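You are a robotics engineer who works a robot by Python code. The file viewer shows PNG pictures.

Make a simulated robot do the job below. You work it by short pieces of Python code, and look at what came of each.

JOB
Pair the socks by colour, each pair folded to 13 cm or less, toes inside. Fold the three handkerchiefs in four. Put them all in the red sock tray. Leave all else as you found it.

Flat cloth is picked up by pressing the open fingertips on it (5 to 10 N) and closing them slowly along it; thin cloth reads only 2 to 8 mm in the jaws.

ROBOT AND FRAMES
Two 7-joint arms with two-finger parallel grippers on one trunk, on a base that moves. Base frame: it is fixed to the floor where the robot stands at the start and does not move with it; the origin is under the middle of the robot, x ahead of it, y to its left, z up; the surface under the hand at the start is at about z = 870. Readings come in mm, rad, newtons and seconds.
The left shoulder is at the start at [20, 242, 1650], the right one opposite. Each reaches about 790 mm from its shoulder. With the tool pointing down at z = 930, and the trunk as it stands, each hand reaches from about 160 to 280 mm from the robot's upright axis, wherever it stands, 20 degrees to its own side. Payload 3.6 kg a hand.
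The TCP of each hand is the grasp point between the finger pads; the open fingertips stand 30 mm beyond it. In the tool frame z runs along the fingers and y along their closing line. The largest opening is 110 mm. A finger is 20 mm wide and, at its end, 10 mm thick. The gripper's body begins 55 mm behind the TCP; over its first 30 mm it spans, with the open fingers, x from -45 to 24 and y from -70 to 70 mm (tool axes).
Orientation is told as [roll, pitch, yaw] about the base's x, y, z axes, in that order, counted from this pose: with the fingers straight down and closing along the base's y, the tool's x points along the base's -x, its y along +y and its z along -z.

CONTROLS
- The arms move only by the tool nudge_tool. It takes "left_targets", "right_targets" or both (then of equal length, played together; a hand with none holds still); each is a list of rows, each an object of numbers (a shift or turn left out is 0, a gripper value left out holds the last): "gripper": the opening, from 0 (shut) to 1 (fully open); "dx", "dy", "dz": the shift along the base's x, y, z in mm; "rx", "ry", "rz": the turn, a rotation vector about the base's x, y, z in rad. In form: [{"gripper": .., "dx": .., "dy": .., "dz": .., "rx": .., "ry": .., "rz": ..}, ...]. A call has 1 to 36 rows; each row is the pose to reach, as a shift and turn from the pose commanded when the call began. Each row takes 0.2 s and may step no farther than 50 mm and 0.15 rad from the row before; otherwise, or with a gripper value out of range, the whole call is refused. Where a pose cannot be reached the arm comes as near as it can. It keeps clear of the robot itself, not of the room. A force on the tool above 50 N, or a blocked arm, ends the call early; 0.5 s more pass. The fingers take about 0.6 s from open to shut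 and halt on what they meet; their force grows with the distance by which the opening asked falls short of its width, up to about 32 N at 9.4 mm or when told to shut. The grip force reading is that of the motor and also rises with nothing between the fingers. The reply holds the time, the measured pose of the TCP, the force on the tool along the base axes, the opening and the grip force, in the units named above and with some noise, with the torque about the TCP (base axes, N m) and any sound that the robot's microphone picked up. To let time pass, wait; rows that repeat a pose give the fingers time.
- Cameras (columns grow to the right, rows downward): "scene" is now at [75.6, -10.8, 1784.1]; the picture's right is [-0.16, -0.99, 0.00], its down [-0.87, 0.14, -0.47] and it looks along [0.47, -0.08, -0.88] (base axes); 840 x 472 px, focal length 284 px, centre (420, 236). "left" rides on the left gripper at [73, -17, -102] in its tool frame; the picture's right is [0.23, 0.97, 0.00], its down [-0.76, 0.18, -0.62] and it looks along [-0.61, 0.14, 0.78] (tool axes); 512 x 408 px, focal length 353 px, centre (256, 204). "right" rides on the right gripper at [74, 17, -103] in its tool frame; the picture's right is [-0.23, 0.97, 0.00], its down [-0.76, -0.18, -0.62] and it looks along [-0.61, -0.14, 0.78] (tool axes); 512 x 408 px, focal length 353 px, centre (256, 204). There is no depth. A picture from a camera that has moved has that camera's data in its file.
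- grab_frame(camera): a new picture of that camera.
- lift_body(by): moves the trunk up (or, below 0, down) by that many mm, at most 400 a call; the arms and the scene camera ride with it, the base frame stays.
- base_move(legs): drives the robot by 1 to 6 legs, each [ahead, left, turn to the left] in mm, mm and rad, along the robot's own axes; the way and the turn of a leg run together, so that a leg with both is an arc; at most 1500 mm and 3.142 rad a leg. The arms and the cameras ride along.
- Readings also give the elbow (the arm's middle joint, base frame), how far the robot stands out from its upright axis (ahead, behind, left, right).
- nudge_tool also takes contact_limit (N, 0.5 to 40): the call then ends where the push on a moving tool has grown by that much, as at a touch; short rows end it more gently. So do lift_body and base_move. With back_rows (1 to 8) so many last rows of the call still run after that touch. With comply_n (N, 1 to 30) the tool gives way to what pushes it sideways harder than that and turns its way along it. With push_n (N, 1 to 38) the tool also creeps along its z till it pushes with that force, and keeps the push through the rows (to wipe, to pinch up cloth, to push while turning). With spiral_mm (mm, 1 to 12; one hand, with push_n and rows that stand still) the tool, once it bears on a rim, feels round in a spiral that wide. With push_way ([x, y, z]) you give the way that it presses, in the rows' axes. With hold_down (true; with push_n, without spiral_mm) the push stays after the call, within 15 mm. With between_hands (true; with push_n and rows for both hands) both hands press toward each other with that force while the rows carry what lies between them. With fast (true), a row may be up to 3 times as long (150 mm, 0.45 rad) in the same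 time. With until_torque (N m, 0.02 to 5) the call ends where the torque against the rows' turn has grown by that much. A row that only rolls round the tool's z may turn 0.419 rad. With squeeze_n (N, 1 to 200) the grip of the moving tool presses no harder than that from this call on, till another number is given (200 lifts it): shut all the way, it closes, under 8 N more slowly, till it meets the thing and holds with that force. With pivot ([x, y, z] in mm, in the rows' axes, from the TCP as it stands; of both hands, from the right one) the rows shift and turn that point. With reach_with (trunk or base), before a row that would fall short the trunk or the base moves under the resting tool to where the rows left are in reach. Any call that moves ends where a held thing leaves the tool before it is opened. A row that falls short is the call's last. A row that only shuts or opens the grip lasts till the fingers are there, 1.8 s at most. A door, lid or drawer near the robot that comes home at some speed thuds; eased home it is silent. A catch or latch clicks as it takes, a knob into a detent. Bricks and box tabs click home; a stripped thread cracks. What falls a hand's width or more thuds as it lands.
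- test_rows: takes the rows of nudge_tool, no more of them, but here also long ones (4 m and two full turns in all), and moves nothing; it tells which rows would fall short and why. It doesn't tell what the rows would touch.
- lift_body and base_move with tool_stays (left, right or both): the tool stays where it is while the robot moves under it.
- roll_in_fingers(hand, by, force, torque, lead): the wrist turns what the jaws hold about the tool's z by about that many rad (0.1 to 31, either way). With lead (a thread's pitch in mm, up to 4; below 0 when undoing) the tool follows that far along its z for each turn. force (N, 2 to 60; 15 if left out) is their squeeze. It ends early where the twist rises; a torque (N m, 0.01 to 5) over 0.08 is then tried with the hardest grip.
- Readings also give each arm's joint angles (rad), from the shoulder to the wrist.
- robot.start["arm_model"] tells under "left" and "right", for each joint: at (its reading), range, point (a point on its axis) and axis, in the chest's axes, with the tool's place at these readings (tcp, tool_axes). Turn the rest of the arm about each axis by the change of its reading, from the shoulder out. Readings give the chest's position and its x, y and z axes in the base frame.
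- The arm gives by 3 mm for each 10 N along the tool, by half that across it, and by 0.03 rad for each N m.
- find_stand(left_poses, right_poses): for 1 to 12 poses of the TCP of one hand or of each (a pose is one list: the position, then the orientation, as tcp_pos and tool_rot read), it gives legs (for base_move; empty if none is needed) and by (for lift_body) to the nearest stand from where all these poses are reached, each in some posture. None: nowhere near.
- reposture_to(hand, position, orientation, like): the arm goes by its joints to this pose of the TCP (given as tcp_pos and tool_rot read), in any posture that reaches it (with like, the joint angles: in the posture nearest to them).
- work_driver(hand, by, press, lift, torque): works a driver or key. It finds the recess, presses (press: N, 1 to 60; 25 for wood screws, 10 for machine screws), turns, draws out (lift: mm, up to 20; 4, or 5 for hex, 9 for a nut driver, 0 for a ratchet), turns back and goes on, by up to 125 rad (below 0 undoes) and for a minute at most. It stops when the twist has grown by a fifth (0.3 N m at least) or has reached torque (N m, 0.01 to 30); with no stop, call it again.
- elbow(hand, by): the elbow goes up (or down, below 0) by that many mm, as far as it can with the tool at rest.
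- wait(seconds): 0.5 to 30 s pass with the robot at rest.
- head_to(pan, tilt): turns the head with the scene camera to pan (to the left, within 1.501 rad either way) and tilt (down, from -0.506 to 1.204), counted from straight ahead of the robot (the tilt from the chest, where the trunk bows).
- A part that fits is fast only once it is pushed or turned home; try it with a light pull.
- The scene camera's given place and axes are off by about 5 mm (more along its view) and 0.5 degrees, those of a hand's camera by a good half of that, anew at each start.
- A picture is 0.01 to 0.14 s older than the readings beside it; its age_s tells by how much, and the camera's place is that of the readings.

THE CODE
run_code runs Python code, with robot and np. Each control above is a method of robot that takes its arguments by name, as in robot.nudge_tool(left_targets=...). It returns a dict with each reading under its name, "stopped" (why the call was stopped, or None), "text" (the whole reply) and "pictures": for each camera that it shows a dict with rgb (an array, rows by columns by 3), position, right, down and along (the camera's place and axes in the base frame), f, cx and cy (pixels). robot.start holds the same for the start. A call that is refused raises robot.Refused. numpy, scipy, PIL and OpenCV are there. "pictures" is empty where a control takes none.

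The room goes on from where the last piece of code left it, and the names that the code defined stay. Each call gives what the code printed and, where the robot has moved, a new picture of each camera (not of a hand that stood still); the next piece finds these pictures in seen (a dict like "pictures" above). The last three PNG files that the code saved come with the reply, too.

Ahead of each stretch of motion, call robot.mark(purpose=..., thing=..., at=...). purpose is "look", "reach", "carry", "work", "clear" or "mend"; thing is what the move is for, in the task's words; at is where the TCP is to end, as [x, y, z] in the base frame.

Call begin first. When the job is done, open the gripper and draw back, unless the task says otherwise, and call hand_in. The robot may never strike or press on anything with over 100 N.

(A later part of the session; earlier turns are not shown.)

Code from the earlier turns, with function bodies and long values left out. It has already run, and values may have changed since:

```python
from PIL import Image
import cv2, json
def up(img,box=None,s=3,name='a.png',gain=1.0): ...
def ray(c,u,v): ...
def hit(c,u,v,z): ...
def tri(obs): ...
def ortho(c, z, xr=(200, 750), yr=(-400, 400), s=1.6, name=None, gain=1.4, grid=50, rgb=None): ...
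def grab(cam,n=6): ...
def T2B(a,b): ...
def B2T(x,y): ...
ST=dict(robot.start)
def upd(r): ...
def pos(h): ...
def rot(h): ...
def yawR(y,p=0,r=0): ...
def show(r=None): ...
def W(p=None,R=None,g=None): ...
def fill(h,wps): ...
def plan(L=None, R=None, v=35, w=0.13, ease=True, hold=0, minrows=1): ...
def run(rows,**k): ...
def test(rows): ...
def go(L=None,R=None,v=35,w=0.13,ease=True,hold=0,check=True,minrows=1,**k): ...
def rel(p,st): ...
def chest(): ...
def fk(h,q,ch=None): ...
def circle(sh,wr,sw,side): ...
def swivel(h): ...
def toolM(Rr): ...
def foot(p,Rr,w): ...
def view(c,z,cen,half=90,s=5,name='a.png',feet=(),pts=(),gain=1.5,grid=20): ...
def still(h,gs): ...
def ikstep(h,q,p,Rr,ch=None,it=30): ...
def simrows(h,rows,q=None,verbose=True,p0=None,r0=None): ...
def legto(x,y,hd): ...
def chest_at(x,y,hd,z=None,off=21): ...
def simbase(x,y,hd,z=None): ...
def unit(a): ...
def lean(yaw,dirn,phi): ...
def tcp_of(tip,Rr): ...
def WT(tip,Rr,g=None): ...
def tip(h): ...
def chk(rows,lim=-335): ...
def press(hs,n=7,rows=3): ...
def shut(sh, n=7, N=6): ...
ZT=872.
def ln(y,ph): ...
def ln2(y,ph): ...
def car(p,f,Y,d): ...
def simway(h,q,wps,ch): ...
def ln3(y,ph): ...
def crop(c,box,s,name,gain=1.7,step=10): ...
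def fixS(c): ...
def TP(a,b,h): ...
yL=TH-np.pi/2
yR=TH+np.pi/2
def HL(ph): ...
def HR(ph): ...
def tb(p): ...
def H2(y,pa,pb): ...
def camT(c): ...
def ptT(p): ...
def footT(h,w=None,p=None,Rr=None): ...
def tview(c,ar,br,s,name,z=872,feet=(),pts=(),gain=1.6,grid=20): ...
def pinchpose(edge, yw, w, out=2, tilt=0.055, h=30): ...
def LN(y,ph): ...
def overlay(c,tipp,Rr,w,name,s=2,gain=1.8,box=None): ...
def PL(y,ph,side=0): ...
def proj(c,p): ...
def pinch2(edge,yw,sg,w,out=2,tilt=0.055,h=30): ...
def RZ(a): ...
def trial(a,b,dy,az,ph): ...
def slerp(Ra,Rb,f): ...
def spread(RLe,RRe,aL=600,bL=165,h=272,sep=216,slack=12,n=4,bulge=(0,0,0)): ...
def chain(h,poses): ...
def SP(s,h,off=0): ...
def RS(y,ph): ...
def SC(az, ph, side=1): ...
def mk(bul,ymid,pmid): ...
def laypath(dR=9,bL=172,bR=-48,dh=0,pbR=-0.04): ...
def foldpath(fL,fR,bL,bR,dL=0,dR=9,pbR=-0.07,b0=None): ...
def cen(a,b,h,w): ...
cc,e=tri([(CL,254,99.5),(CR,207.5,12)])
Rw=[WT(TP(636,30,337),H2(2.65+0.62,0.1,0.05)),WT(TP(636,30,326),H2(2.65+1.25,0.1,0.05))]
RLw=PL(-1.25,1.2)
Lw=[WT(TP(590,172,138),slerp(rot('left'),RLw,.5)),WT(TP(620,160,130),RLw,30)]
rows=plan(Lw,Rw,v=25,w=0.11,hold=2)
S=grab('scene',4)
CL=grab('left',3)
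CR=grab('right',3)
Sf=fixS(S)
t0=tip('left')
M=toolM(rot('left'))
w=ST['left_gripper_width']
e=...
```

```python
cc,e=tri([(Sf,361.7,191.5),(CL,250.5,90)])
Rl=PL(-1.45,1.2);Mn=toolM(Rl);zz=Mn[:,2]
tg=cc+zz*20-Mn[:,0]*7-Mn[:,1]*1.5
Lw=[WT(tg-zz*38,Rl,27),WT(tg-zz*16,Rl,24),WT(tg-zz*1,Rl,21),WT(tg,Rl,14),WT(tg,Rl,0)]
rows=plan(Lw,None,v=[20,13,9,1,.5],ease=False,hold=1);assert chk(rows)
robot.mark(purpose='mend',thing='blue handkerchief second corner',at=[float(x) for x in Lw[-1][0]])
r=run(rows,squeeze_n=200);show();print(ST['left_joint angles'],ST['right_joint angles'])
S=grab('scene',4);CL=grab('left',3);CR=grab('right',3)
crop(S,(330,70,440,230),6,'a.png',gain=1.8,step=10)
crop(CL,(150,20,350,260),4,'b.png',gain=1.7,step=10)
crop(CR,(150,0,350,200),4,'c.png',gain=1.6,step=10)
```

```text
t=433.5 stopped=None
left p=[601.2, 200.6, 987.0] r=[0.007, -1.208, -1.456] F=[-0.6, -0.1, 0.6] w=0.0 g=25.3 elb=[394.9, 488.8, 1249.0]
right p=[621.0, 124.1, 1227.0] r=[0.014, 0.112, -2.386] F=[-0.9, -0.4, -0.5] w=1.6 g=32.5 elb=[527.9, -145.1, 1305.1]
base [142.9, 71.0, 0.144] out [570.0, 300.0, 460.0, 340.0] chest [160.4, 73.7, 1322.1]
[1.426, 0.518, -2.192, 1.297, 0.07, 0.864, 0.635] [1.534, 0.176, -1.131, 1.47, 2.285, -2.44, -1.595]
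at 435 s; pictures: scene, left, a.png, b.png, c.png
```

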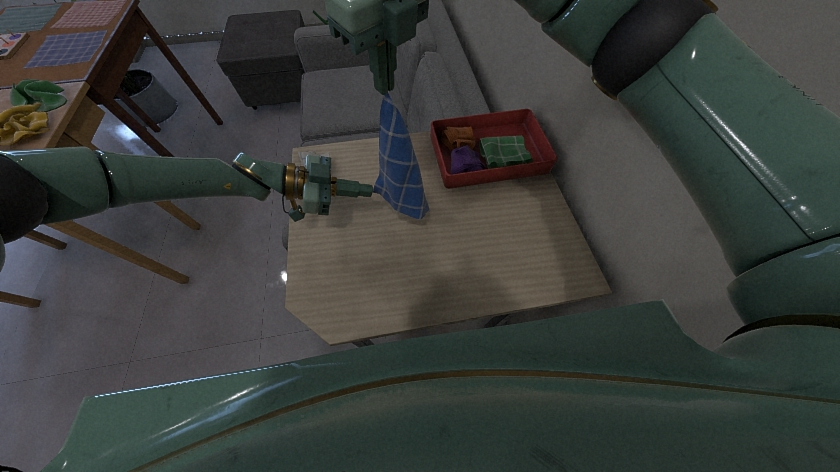

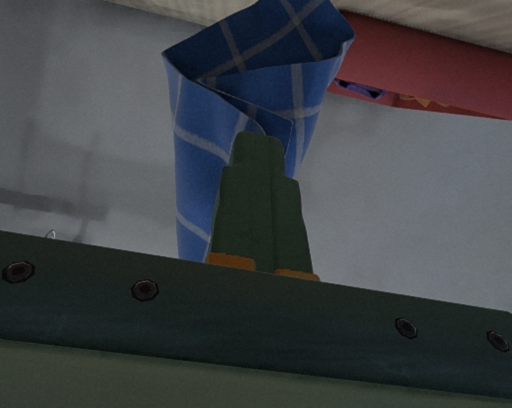

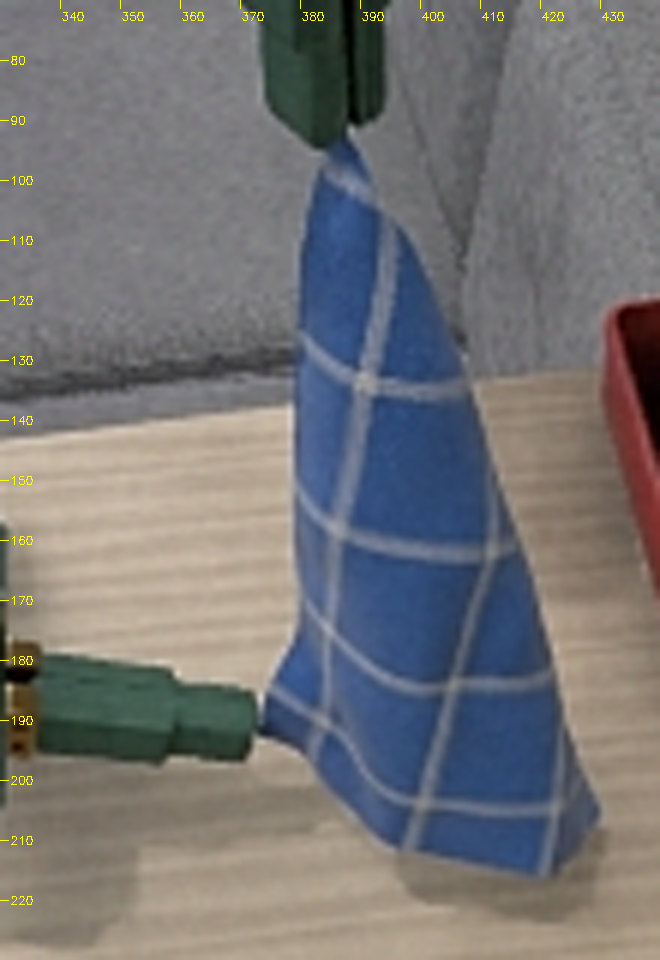

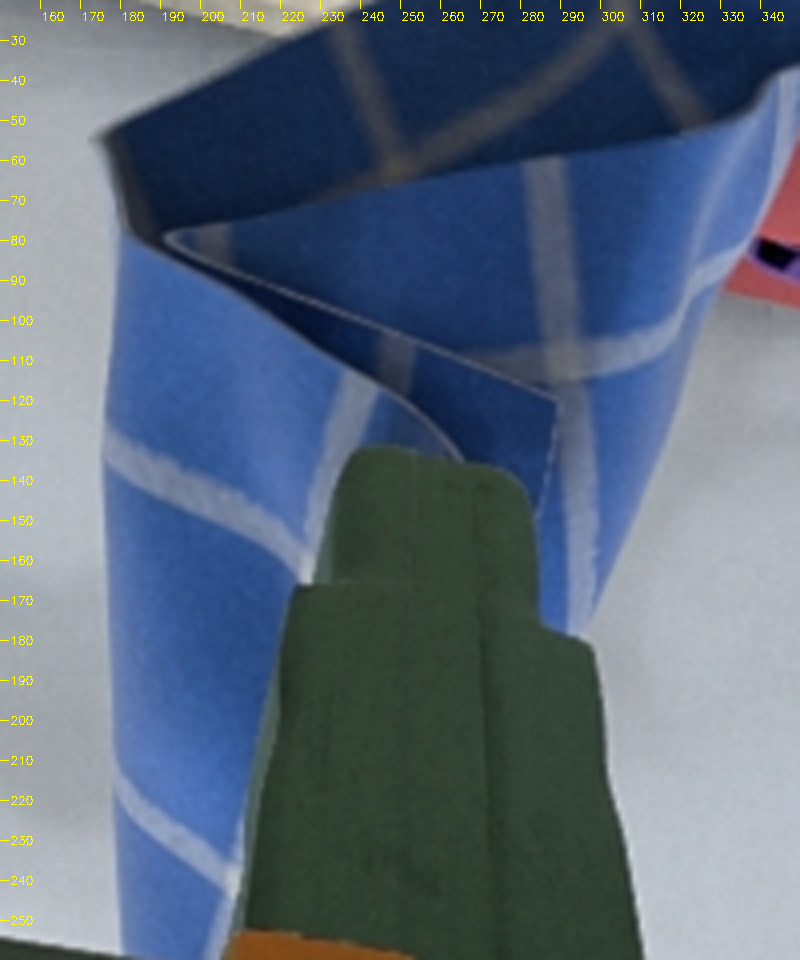

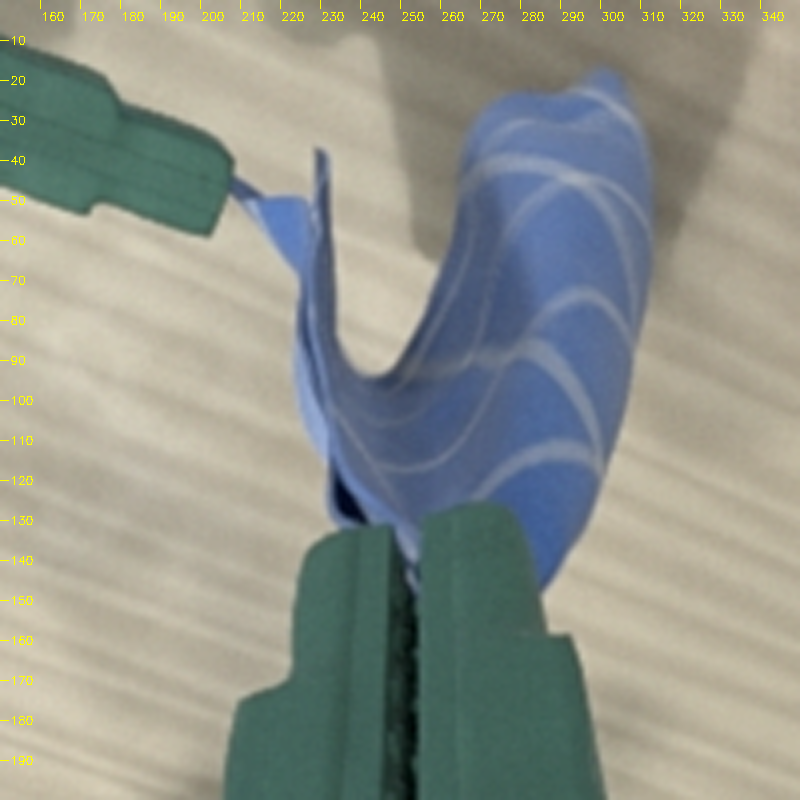

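```python
t0=tip('left')
robot.mark(purpose='mend',thing='blue handkerchief second corner',at=[float(x) for x in tcp_of(t0-zz*44,Rl)])
r=go(L=[WT(t0-zz*22,Rl,0),WT(t0-zz*44,Rl,34)],v=8,hold=1)
fs=[]
for i in range(4):
    upd(robot.wait(seconds=0.5));c=robot.grab_frame(camera='right')['pictures']['right'];fs.append(c['rgb'][:160,100:350])
Image.fromarray(cv2.resize(np.vstack([np.hstack(fs[:2]),np.hstack(fs[2:])]),None,fx=2,fy=2)).save('c.png')
show()
S=grab('scene',3);CL=grab('left',3);CR=grab('right',3)
crop(CL,(180,20,330,220),5,'a.png',gain=1.9,step=10)
crop(S,(330,160,420,225),11,'b.png',gain=1.8,step=5)
```

```text
t=439.0 stopped=None
left p=[596.0, 241.9, 1003.7] r=[0.007, -1.197, -1.454] F=[-0.4, -0.4, 0.6] w=33.8 g=0.2 elb=[380.0, 514.1, 1266.1]
right p=[620.9, 124.2, 1227.1] r=[0.014, 0.112, -2.386] F=[-0.8, -0.4, -0.5] w=1.6 g=32.1 elb=[527.9, -145.1, 1304.9]
base [142.9, 71.0, 0.144] out [570.0, 300.0, 480.0, 340.0] chest [160.3, 73.7, 1322.1]
at 439 s; pictures: scene, left, c.png, a.png, b.png
```

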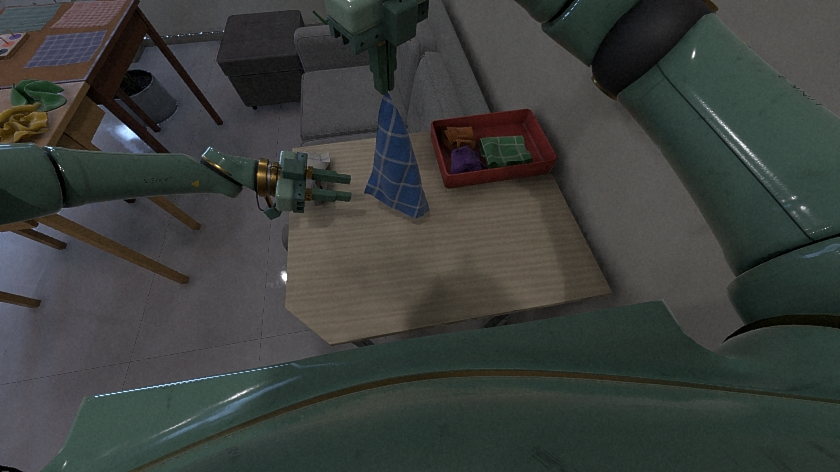

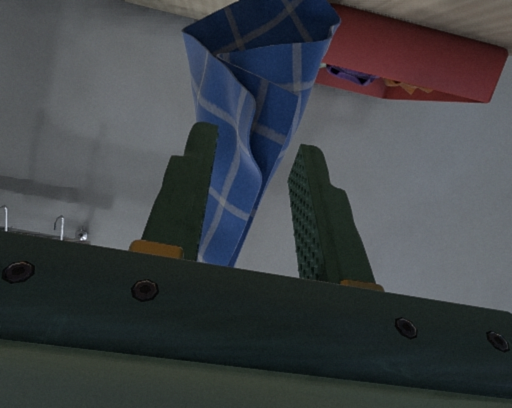

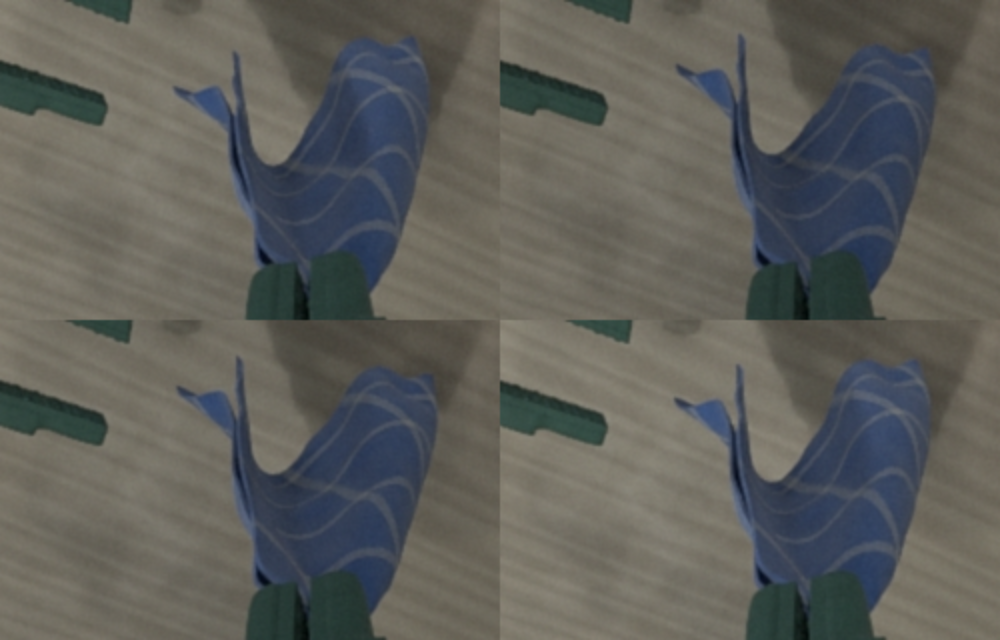

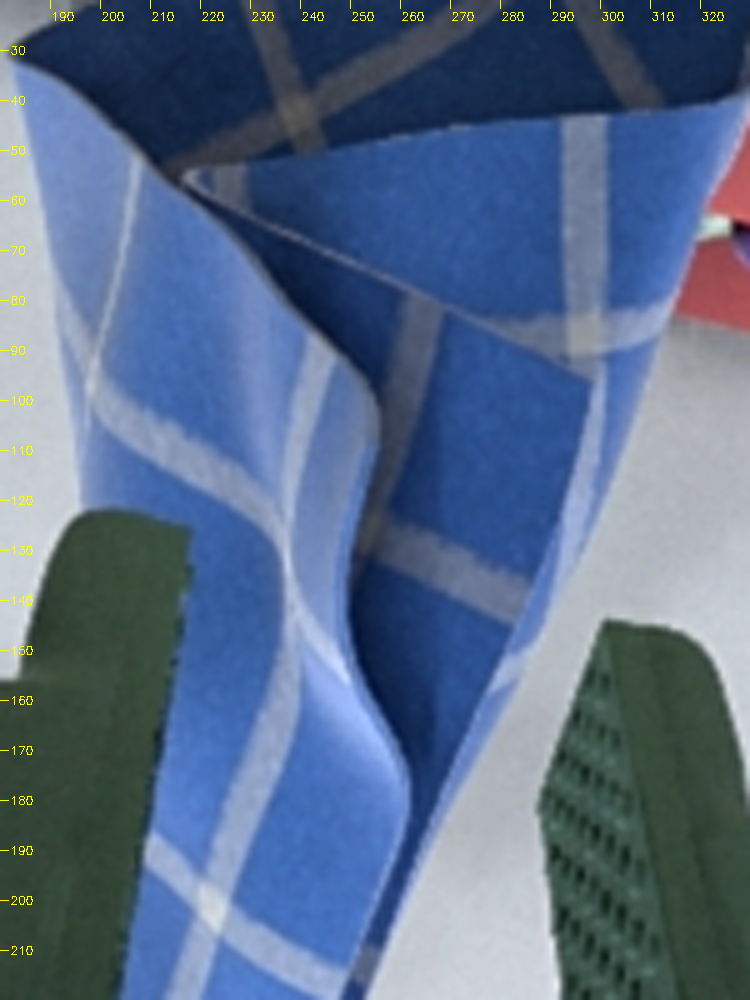

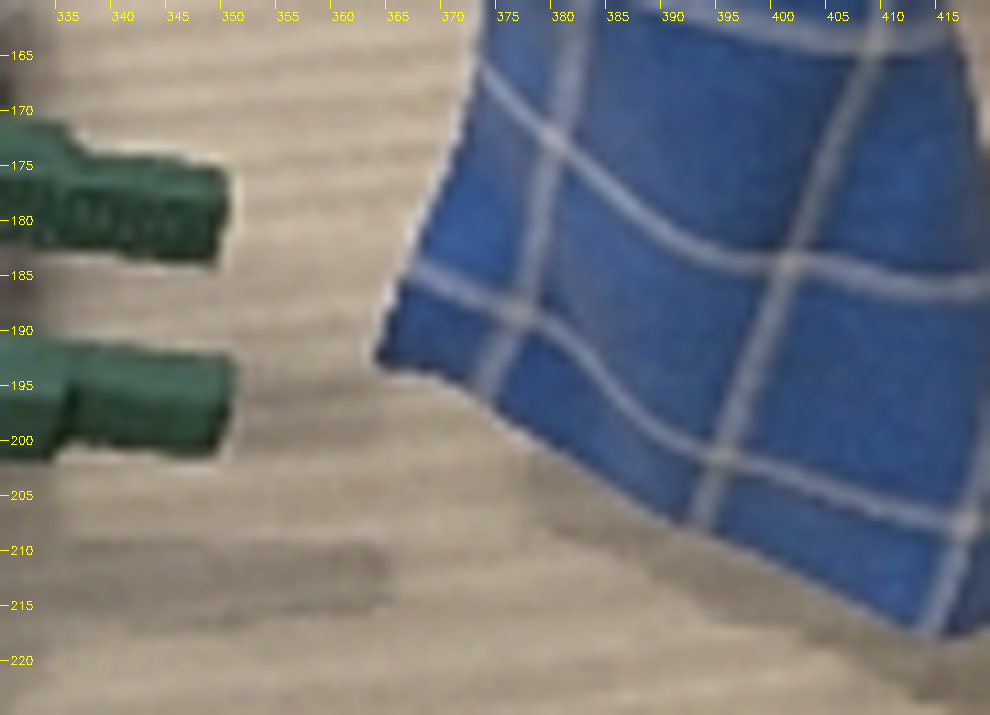

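```python
t0=tip('left');M=toolM(rot('left'))
cc,e=tri([(Sf:=fixS(S),364,193.2),(CL,255.5,104)]);print(tb(cc),e,((cc-t0)@M).round(1))
p,e=tri([(CR,219,22),(CL,298,96)]);print('other wing',tb(p),e,((p-t0)@M).round(1))
tg=cc+zz*18-Mn[:,0]*7+Mn[:,1]*0.5
robot.mark(purpose='mend',thing='blue handkerchief second corner',at=[float(x) for x in tcp_of(tg,Rl)])
r=go(L=[WT(tg-zz*28,Rl,34),WT(tg,Rl,32)],v=[12,10],ease=False)
S=grab('scene',2);CL=grab('left',2);CR=grab('right',2)
crop(CL,(180,40,330,240),5,'a.png',gain=1.9,step=10)
crop(CR,(130,0,330,160),5,'b.png',gain=1.6,step=10)
```

```text
[622.  96. 103.] [np.float64(0.4), np.float64(0.4)] [ 7.8 -2.3 29.2]
other wing [647.  75.  94.] [np.float64(2.1), np.float64(2.1)] [ 8.8 22.8 51.4]
at 441 s; pictures: scene, left, a.png, b.png
```

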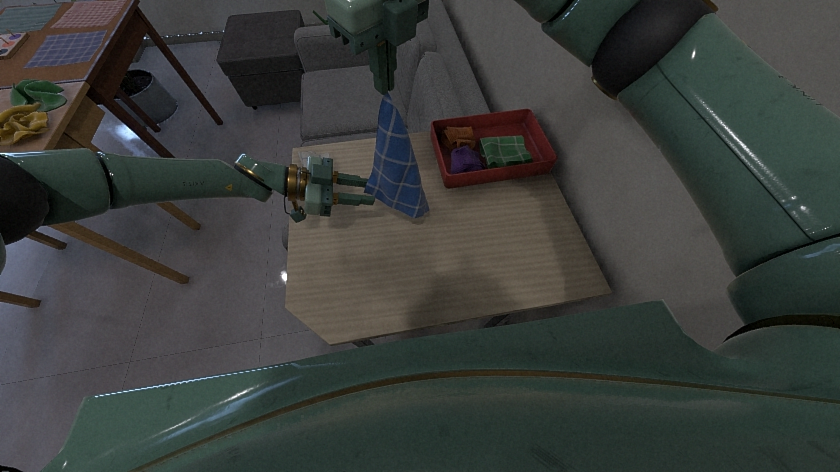

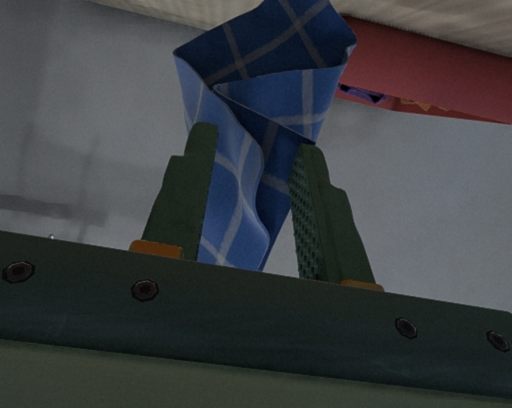

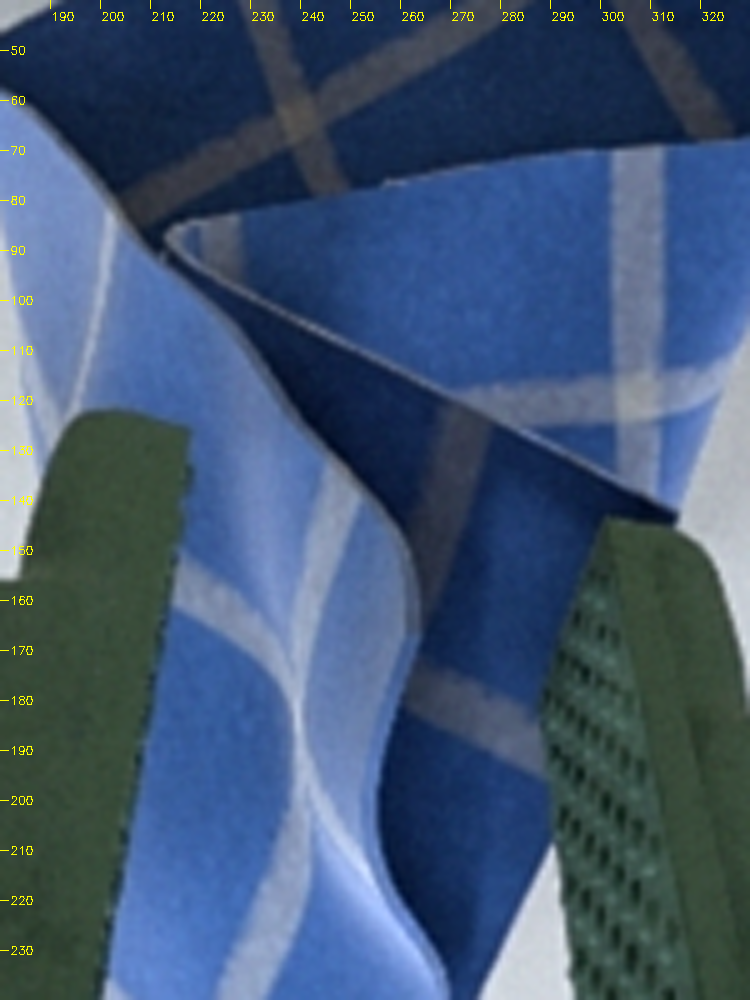

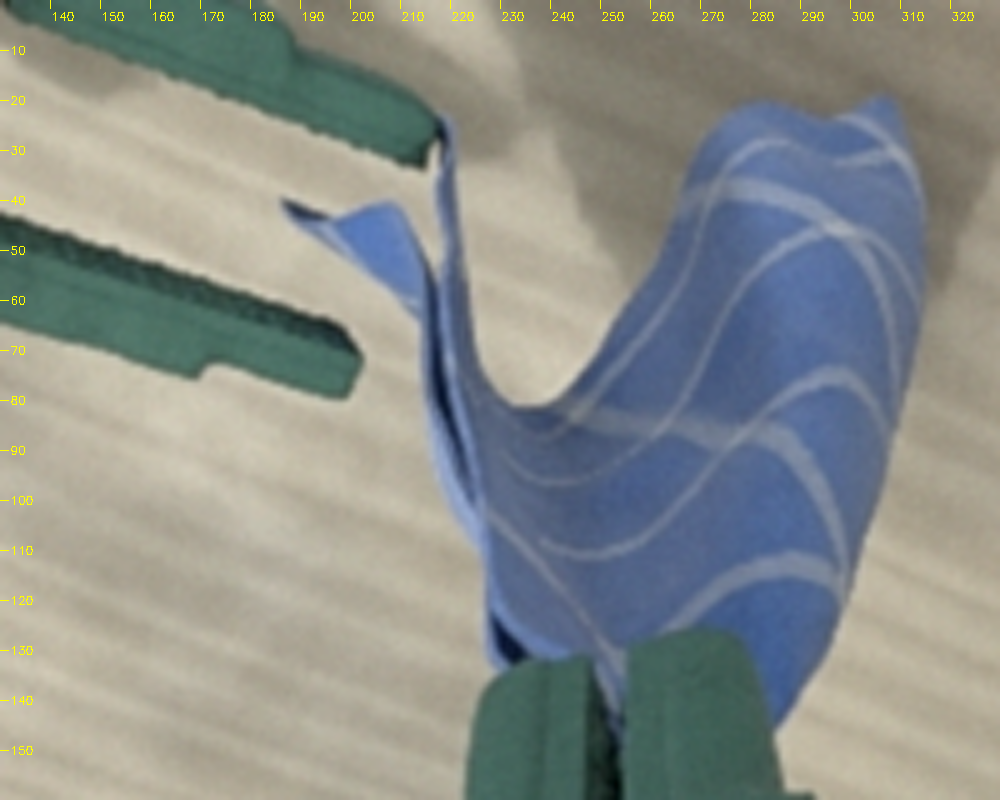

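```python
r=run({'left_targets':[dict(gripper=0.12),dict(gripper=0.),dict(gripper=0.)]},squeeze_n=200);show();print(ST['left_joint angles'],ST['right_joint angles'])
S=grab('scene',4);CL=grab('left',3);CR=grab('right',3)
crop(S,(340,70,440,230),6,'a.png',gain=1.8,step=10)
crop(CR,(200,90,320,190),8,'b.png',gain=1.7,step=10)
print(tb(tip('left')),tb(tip('right')))
```

```text
t=442.1 stopped=None
left p=[600.0, 198.6, 985.2] r=[-0.012, -1.197, -1.442] F=[-0.5, -0.5, 0.7] w=1.8 g=32.5 elb=[395.1, 487.9, 1248.0]
right p=[620.9, 124.2, 1227.1] r=[0.014, 0.112, -2.386] F=[-0.8, 0.1, -0.5] w=1.6 g=32.4 elb=[528.0, -145.2, 1305.1]
base [142.9, 71.0, 0.144] out [570.0, 300.0, 450.0, 340.0] chest [160.3, 73.8, 1322.1]
[1.422, 0.517, -2.185, 1.3, 0.052, 0.852, 0.66] [1.534, 0.176, -1.131, 1.47, 2.285, -2.44, -1.595]
[622.  77. 102.] [636.  30. 325.]
at 443 s; pictures: scene, left, a.png, b.png
```

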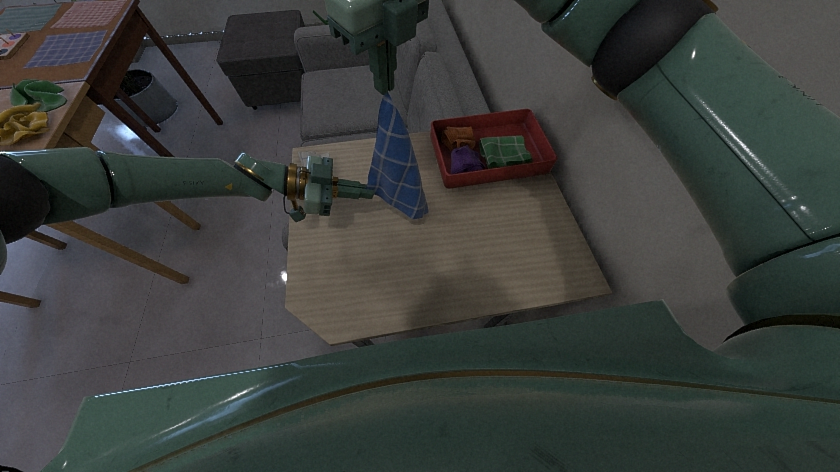

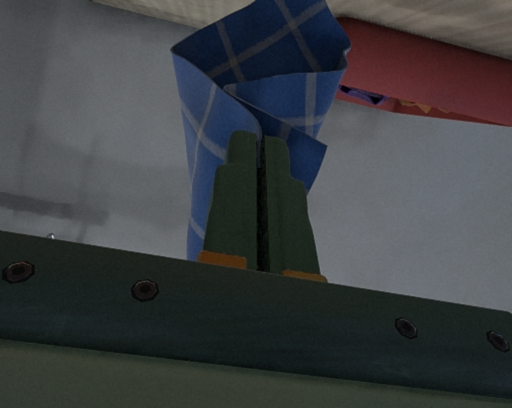

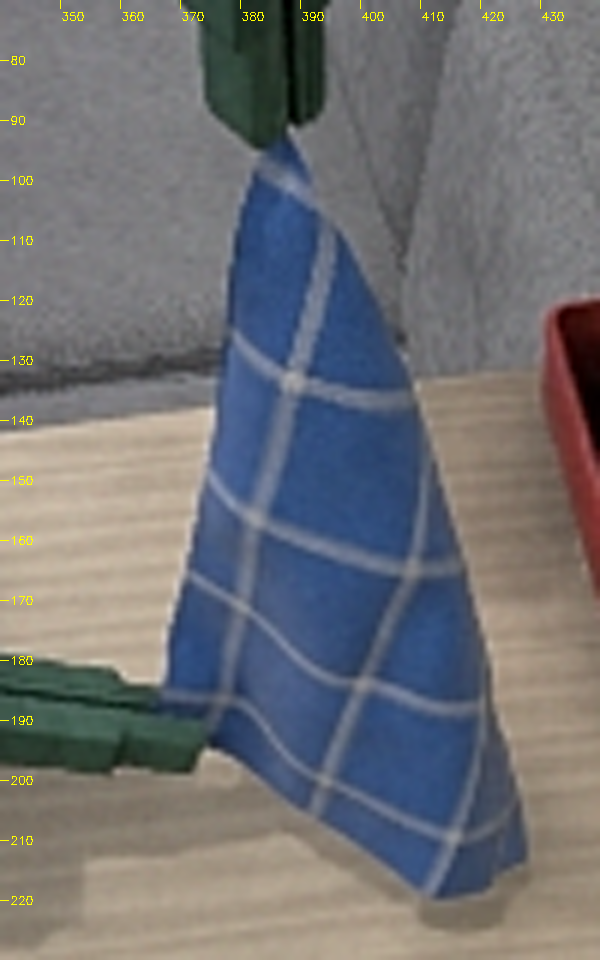

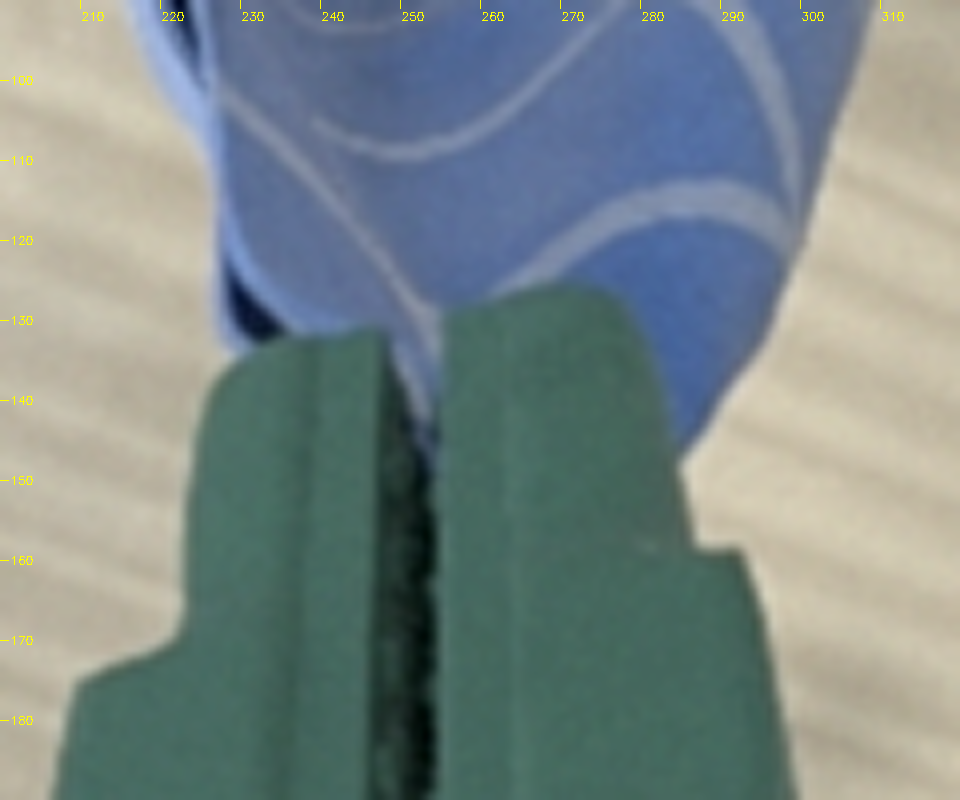

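```python
for px in [(288,240),(290,190),(287,290)]: print(tb(hit(Sf,*px,ZT)))
def spread2(Ls,Rs,lend,rend,slack=10,bulge=(0,0,0),n=4):
    l0,r0=tip('left'),tip('right');v0=l0-r0;v1=lend-rend;d0,d1=np.linalg.norm(v0),np.linalg.norm(v1)
    u0,u1=v0/d0,v1/d1;om=np.arccos(u0@u1);L=[];R=[]
    for i,f in enumerate(np.linspace(0,1,n+1)[1:]):
        r_=r0+(rend-r0)*f+np.array(bulge)*np.sin(np.pi*f)
        u=(np.sin((1-f)*om)*u0+np.sin(f*om)*u1)/np.sin(om);d=d0*(1-f)+d1*f-slack*abs(np.sin(np.pi*f))**.5
        L.append(WT(r_+u*d,Ls[i]));R.append(WT(r_,Rs[i]))
    return L,R
Ls=[slerp(rot('left'),H2(yL,0.1,0),f) for f in (.25,.5,.75,1)]
Rs=[slerp(rot('right'),H2(yR,0.1,0),f) for f in (.25,.5,.75,1)]
Lw,Rw=spread2(Ls,Rs,TP(598,298,262),TP(598,76,278))
chain('left',Lw);chain('right',Rw)
rows=plan(Lw,Rw,v=25,hold=2);print(len(rows['left_targets']),chk(rows))
```

```text
[598. 292.   0.]
[745. 294.   0.]
[476. 288.   0.]
left [615. 175. 144.] [ 1.77  0.62 -2.47  1.57 -0.03  0.65  0.91] 0.0 elb [456. 455. 466.]
left [608. 232. 185.] [ 2.05  0.7  -2.57  1.76 -0.61  0.59  1.52] 0.7 elb [429. 477. 529.]
left [601. 272. 236.] [ 2.26  0.73 -2.57  1.88 -1.2   0.82  2.  ] 0.0 elb [402. 485. 574.]
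left [595. 298. 292.] [ 2.44  0.66 -2.57  1.94 -1.46  1.12  2.14] 0.0 elb [386. 467. 619.]
right [623.  40. 343.] [ 1.59  0.19 -1.25  1.5   2.23 -2.27 -1.11] 0.0 elb [ 500. -225.  447.]
right [613.  52. 331.] [ 1.65  0.18 -1.38  1.52  2.21 -2.13 -0.6 ] 0.0 elb [ 500. -221.  463.]
right [604.  64. 320.] [ 1.72  0.15 -1.5   1.53  2.21 -1.99 -0.09] 0.0 elb [ 499. -214.  480.]
right [595.  76. 308.] [ 1.78  0.12 -1.61  1.52  2.22 -1.87  0.42] 0.0 elb [ 498. -203.  497.]
right pred elbow end [ 523. -124. 1369.] min b -225 max err 0.0 q [ 1.78  0.12 -1.61  1.52  2.22 -1.87  0.42]
20 True
at 443 s; pictures: scene
```

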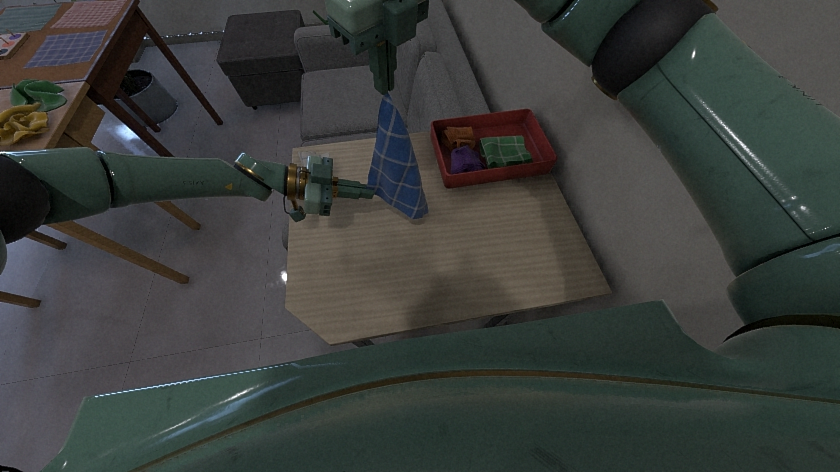

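```python
best=[]
for y1,p1 in [(-0.9,1.0),(-0.7,1.0),(-0.7,0.85),(-0.8,1.15),(-0.55,1.0),(-0.9,0.85)]:
  for y2,p2 in [(-0.6,0.6),(-0.8,0.6),(-0.45,0.8),(-1.0,0.55)]:
    Ls=[PL(y1,p1),PL(y2,p2),H2((y2+yL)/2,0.2,-0.1),H2(yL,0.1,0)]
    Lw,Rw=spread2(Ls,Rs,TP(598,298,262),TP(598,76,278))
    rows=plan(Lw,Rw,v=25,hold=2)
    q,_=simrows('left',rows,verbose=False)
    print((y1,p1),(y2,p2),len(rows['left_targets']),np.round(q,2))
```

```text
(-0.9, 1.0) (-0.6, 0.6) 21 [ 2.39  0.71 -2.49  1.94  2.26 -1.19 -0.34]
(-0.9, 1.0) (-0.8, 0.6) 21 [ 2.4   0.69 -2.51  1.94  2.27 -1.17 -0.35]
(-0.9, 1.0) (-0.45, 0.8) 22 [ 2.13  0.87 -2.12  1.94  2.18 -1.51 -0.15]
(-0.9, 1.0) (-1.0, 0.55) 21 [ 2.44  0.66 -2.57  1.94 -1.46  1.12  2.14]
(-0.7, 1.0) (-0.6, 0.6) 22 [ 2.05  0.9  -2.01  1.94  2.17 -1.59 -0.11]
(-0.7, 1.0) (-0.8, 0.6) 22 [ 2.25  0.81 -2.29  1.94  2.2  -1.38 -0.22]
(-0.7, 1.0) (-0.45, 0.8) 24 [ 1.88  0.93 -1.79  1.94  2.16 -1.75 -0.03]
(-0.7, 1.0) (-1.0, 0.55) 22 [ 2.42  0.68 -2.53  1.94  2.27 -1.16 -0.37]
(-0.7, 0.85) (-0.6, 0.6) 23 [ 2.37  0.73 -2.45  1.94  2.24 -1.23 -0.31]
(-0.7, 0.85) (-0.8, 0.6) 22 [ 2.4   0.69 -2.51  1.94  2.27 -1.17 -0.35]
(-0.7, 0.85) (-0.45, 0.8) 24 [ 2.21  0.84 -2.22  1.94  2.19 -1.43 -0.2 ]
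(-0.7, 0.85) (-1.0, 0.55) 22 [ 2.44  0.66 -2.57  1.94 -1.46  1.12  2.14]
(-0.8, 1.15) (-0.6, 0.6) 22 [ 1.93  0.93 -1.86  1.94  2.16 -1.7  -0.06]
(-0.8, 1.15) (-0.8, 0.6) 21 [ 2.26  0.81 -2.29  1.94  2.2  -1.37 -0.23]
(-0.8, 1.15) (-0.45, 0.8) 23 [ 1.68  0.95 -1.53  1.94  2.17 -1.92  0.05]
(-0.8, 1.15) (-1.0, 0.55) 22 [ 2.44  0.66 -2.57  1.94 -1.46  1.12  2.14]
(-0.55, 1.0) (-0.6, 0.6) 23 [ 1.82  0.94 -1.71  1.94  2.16 -1.8  -0.01]
(-0.55, 1.0) (-0.8, 0.6) 23 [ 1.94  0.92 -1.87  1.94  2.16 -1.69 -0.06]
(-0.55, 1.0) (-0.45, 0.8) 25 [ 1.73  0.95 -1.61  1.94  2.16 -1.87  0.03]
(-0.55, 1.0) (-1.0, 0.55) 24 [ 2.04  0.9  -2.    1.94  2.17 -1.6  -0.11]
(-0.9, 0.85) (-0.6, 0.6) 21 [ 2.39  0.71 -2.49  1.94  2.26 -1.19 -0.34]
(-0.9, 0.85) (-0.8, 0.6) 21 [ 2.4   0.69 -2.51  1.94  2.27 -1.17 -0.35]
(-0.9, 0.85) (-0.45, 0.8) 23 [ 2.38  0.72 -2.47  1.94  2.25 -1.21 -0.33]
(-0.9, 0.85) (-1.0, 0.55) 21 [ 2.44  0.66 -2.57  1.94 -1.46  1.12  2.14]
at 443 s; pictures: none, as the robot has not moved
```

```python
Ls=[PL(-0.8,1.15),PL(-0.45,0.8),H2((-0.45+yL)/2,0.2,-0.1),H2(yL,0.1,0)]
Lw,Rw=spread2(Ls,Rs,TP(598,308,262),TP(598,85,277))
rows=plan(Lw,Rw,v=25,hold=2);assert chk(rows);simrows('left',rows)
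robot.mark(purpose='mend',thing='blue handkerchief: spread it out',at=[float(x) for x in Lw[-1][0]])
r=run(rows);show();print(ST['left_joint angles'],ST['right_joint angles'])
for i in range(8): robot.grab_frame(camera='right')
S=grab('scene',4);CR=grab('right',3);CL=grab('left',3)
crop(S,(180,90,420,280),4,'a.png',gain=1.8,step=20)
up(CL['rgb'],None,2,'b.png',1.5);up(CR['rgb'],None,2,'c.png',1.5)
```

```text
right pred elbow end [ 522. -116. 1368.] min b -224 max err 0.0 q [ 1.78  0.09 -1.61  1.5   2.22 -1.86  0.42]
left pred elbow end [ 306.  584. 1333.] min b 436 max err 0.0 q [ 1.68  0.97 -1.54  1.94  2.17 -1.92  0.03]
t=447.3 stopped=None
left p=[540.9, 395.1, 1164.5] r=[0.1, -0.005, -1.417] F=[-0.4, -0.1, 0.2] w=1.8 g=31.8 elb=[305.0, 584.0, 1330.0]
right p=[575.7, 175.0, 1178.7] r=[-0.098, 0.002, 1.728] F=[-0.9, -0.4, -0.3] w=1.6 g=31.7 elb=[521.1, -115.1, 1372.0]
base [142.9, 71.0, 0.144] out [500.0, 300.0, 550.0, 310.0] chest [160.3, 73.9, 1321.2]
[1.667, 0.974, -1.513, 1.944, 2.173, -1.936, 0.033] [1.796, 0.087, -1.63, 1.492, 2.231, -1.848, 0.407]
at 448 s; pictures: scene, right, left, a.png, b.png, c.png
```

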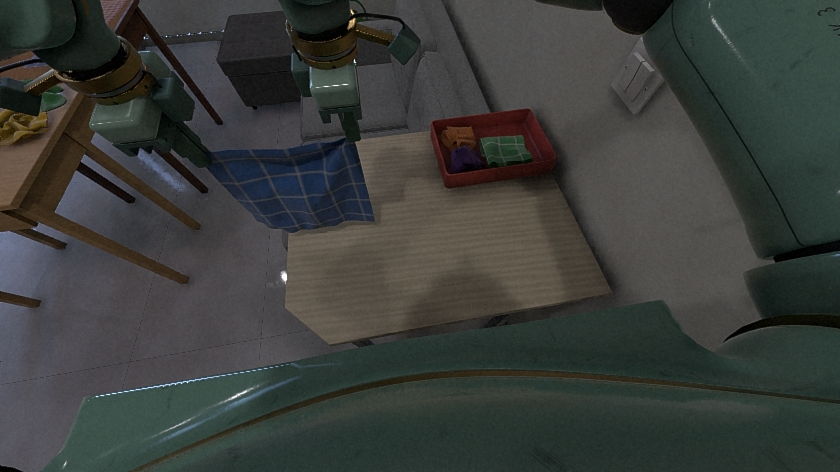

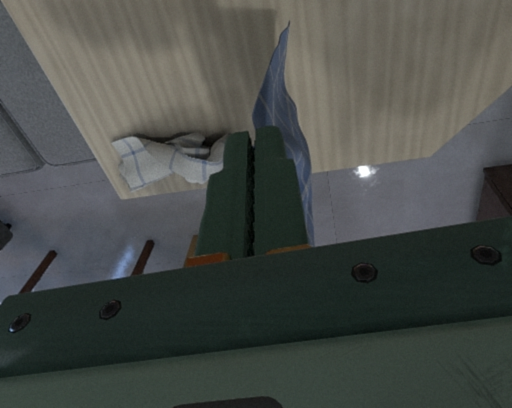

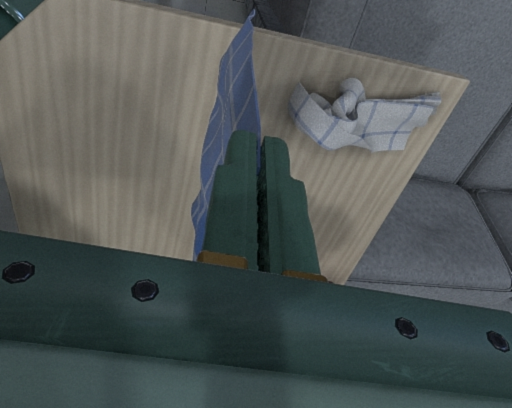

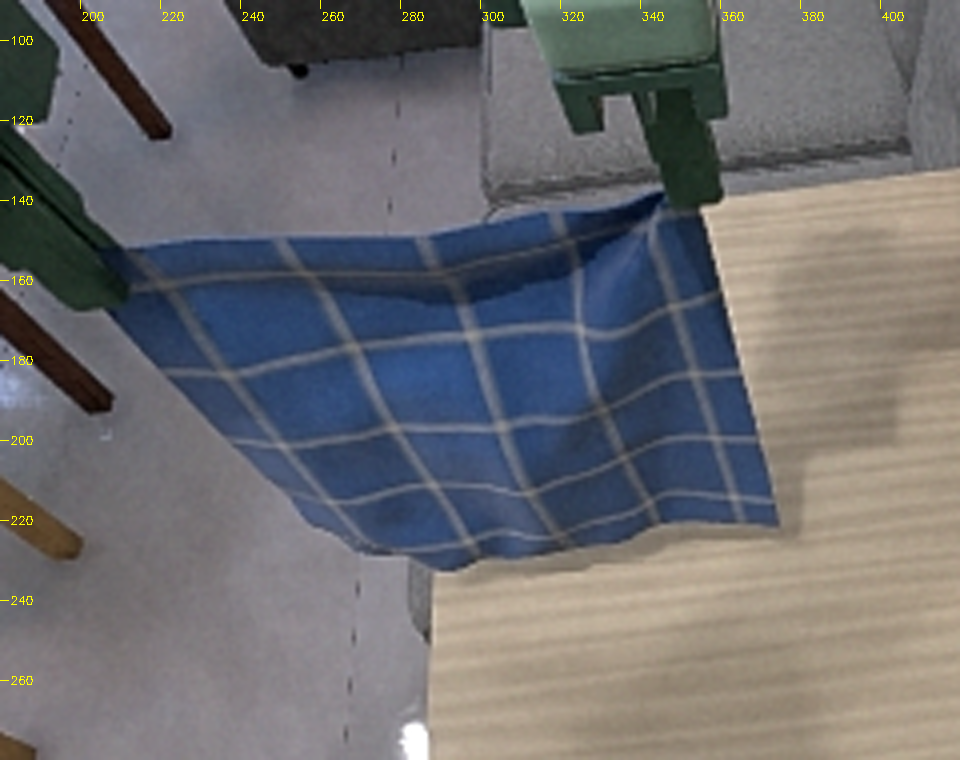

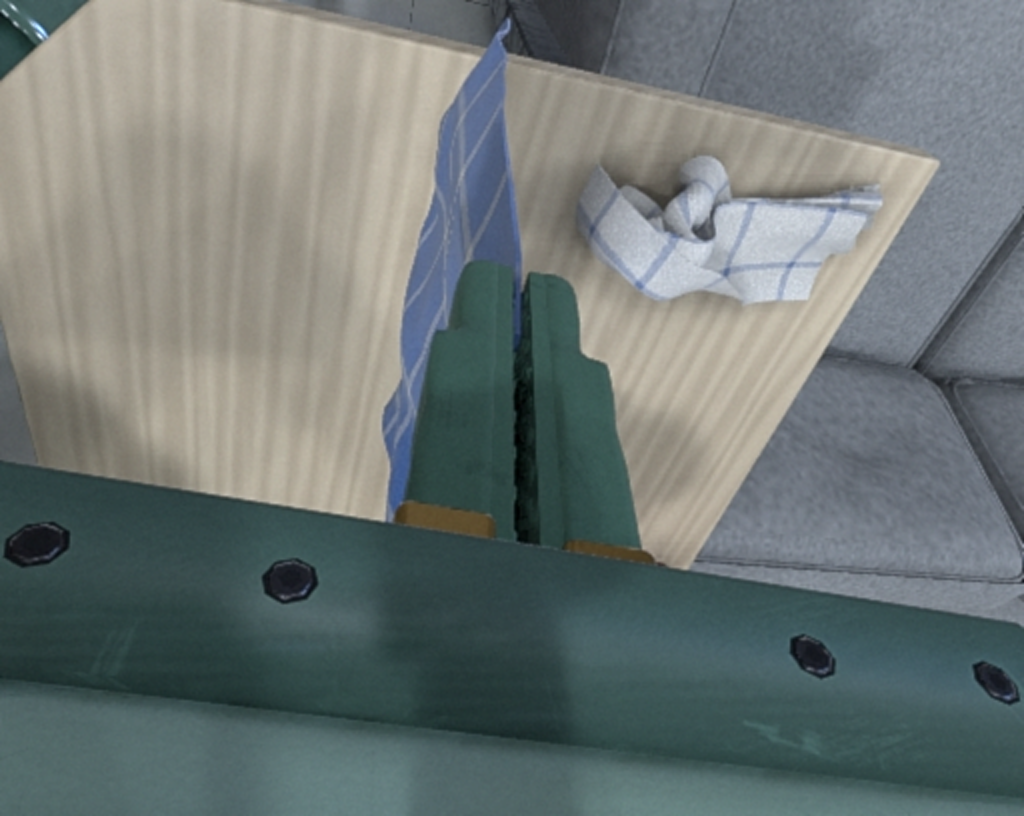

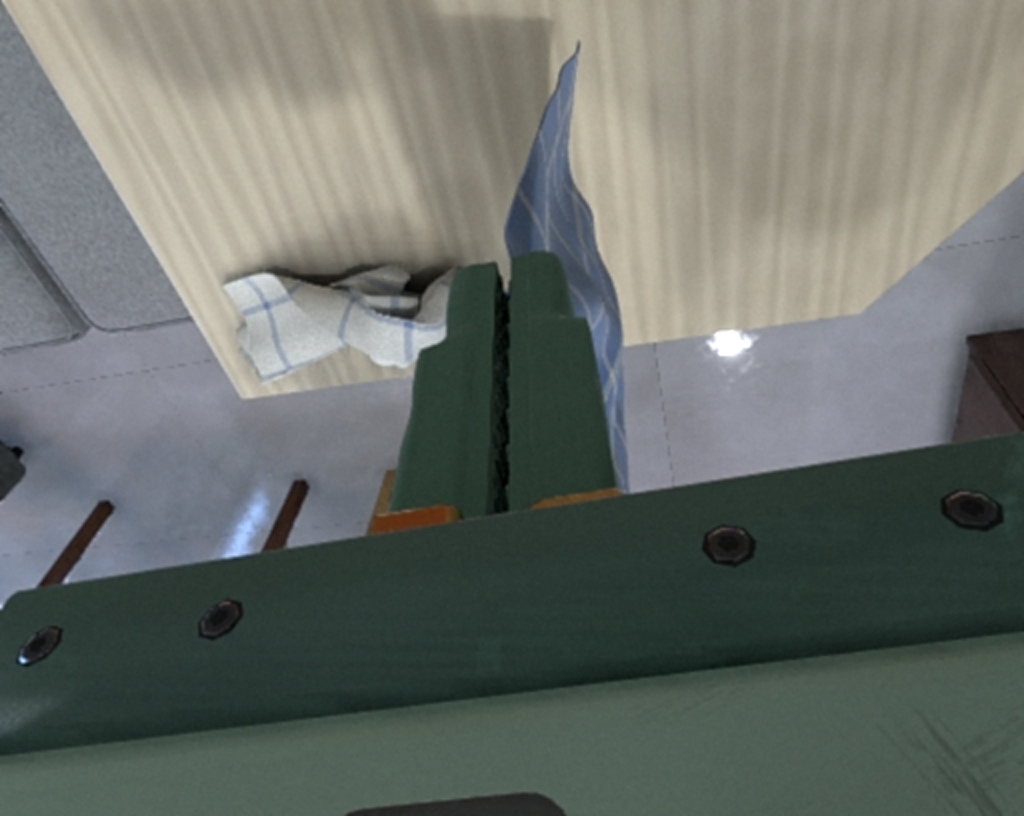

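```python
GL=grab('left',8);GRr=grab('right',8);Sf=fixS(S)
for s,c,px in [((374.5,221.5),CR,(289.5,21)),((270,227.5),CL,(254,9))]:
    p,e=tri([(Sf,*s),(c,*px)]);print(tb(p),e)
crop(GL,(100,0,300,60),5,'a.png',gain=1.4,step=10)
for px in [(150,7),(200,18.5),(300,41),(400,65),(469,80.5)]: print('edge L',tb(hit(GL,*px,ZT)))
for px in [(330,171),(430,157),(123,199)]: print('edge R',tb(hit(GRr,*px,ZT)))
crop(GL,(280,65,460,165),6,'b.png',gain=1.4,step=10)
crop(GRr,(100,120,240,205),7,'c.png',gain=1.4,step=10)
```

```text
[589.  88.  40.] [np.float64(1.8), np.float64(1.8)]
[616. 320.  32.] [np.float64(1.5), np.float64(1.5)]
edge L [520. 296.   0.]
edge L [568. 296.   0.]
edge L [674. 296.   0.]
edge L [796. 296.   0.]
edge L [889. 296.   0.]
edge R [568. 293.   0.]
edge R [441. 291.   0.]
edge R [887. 296.   0.]
at 448 s; pictures: a.png, b.png, c.png
```

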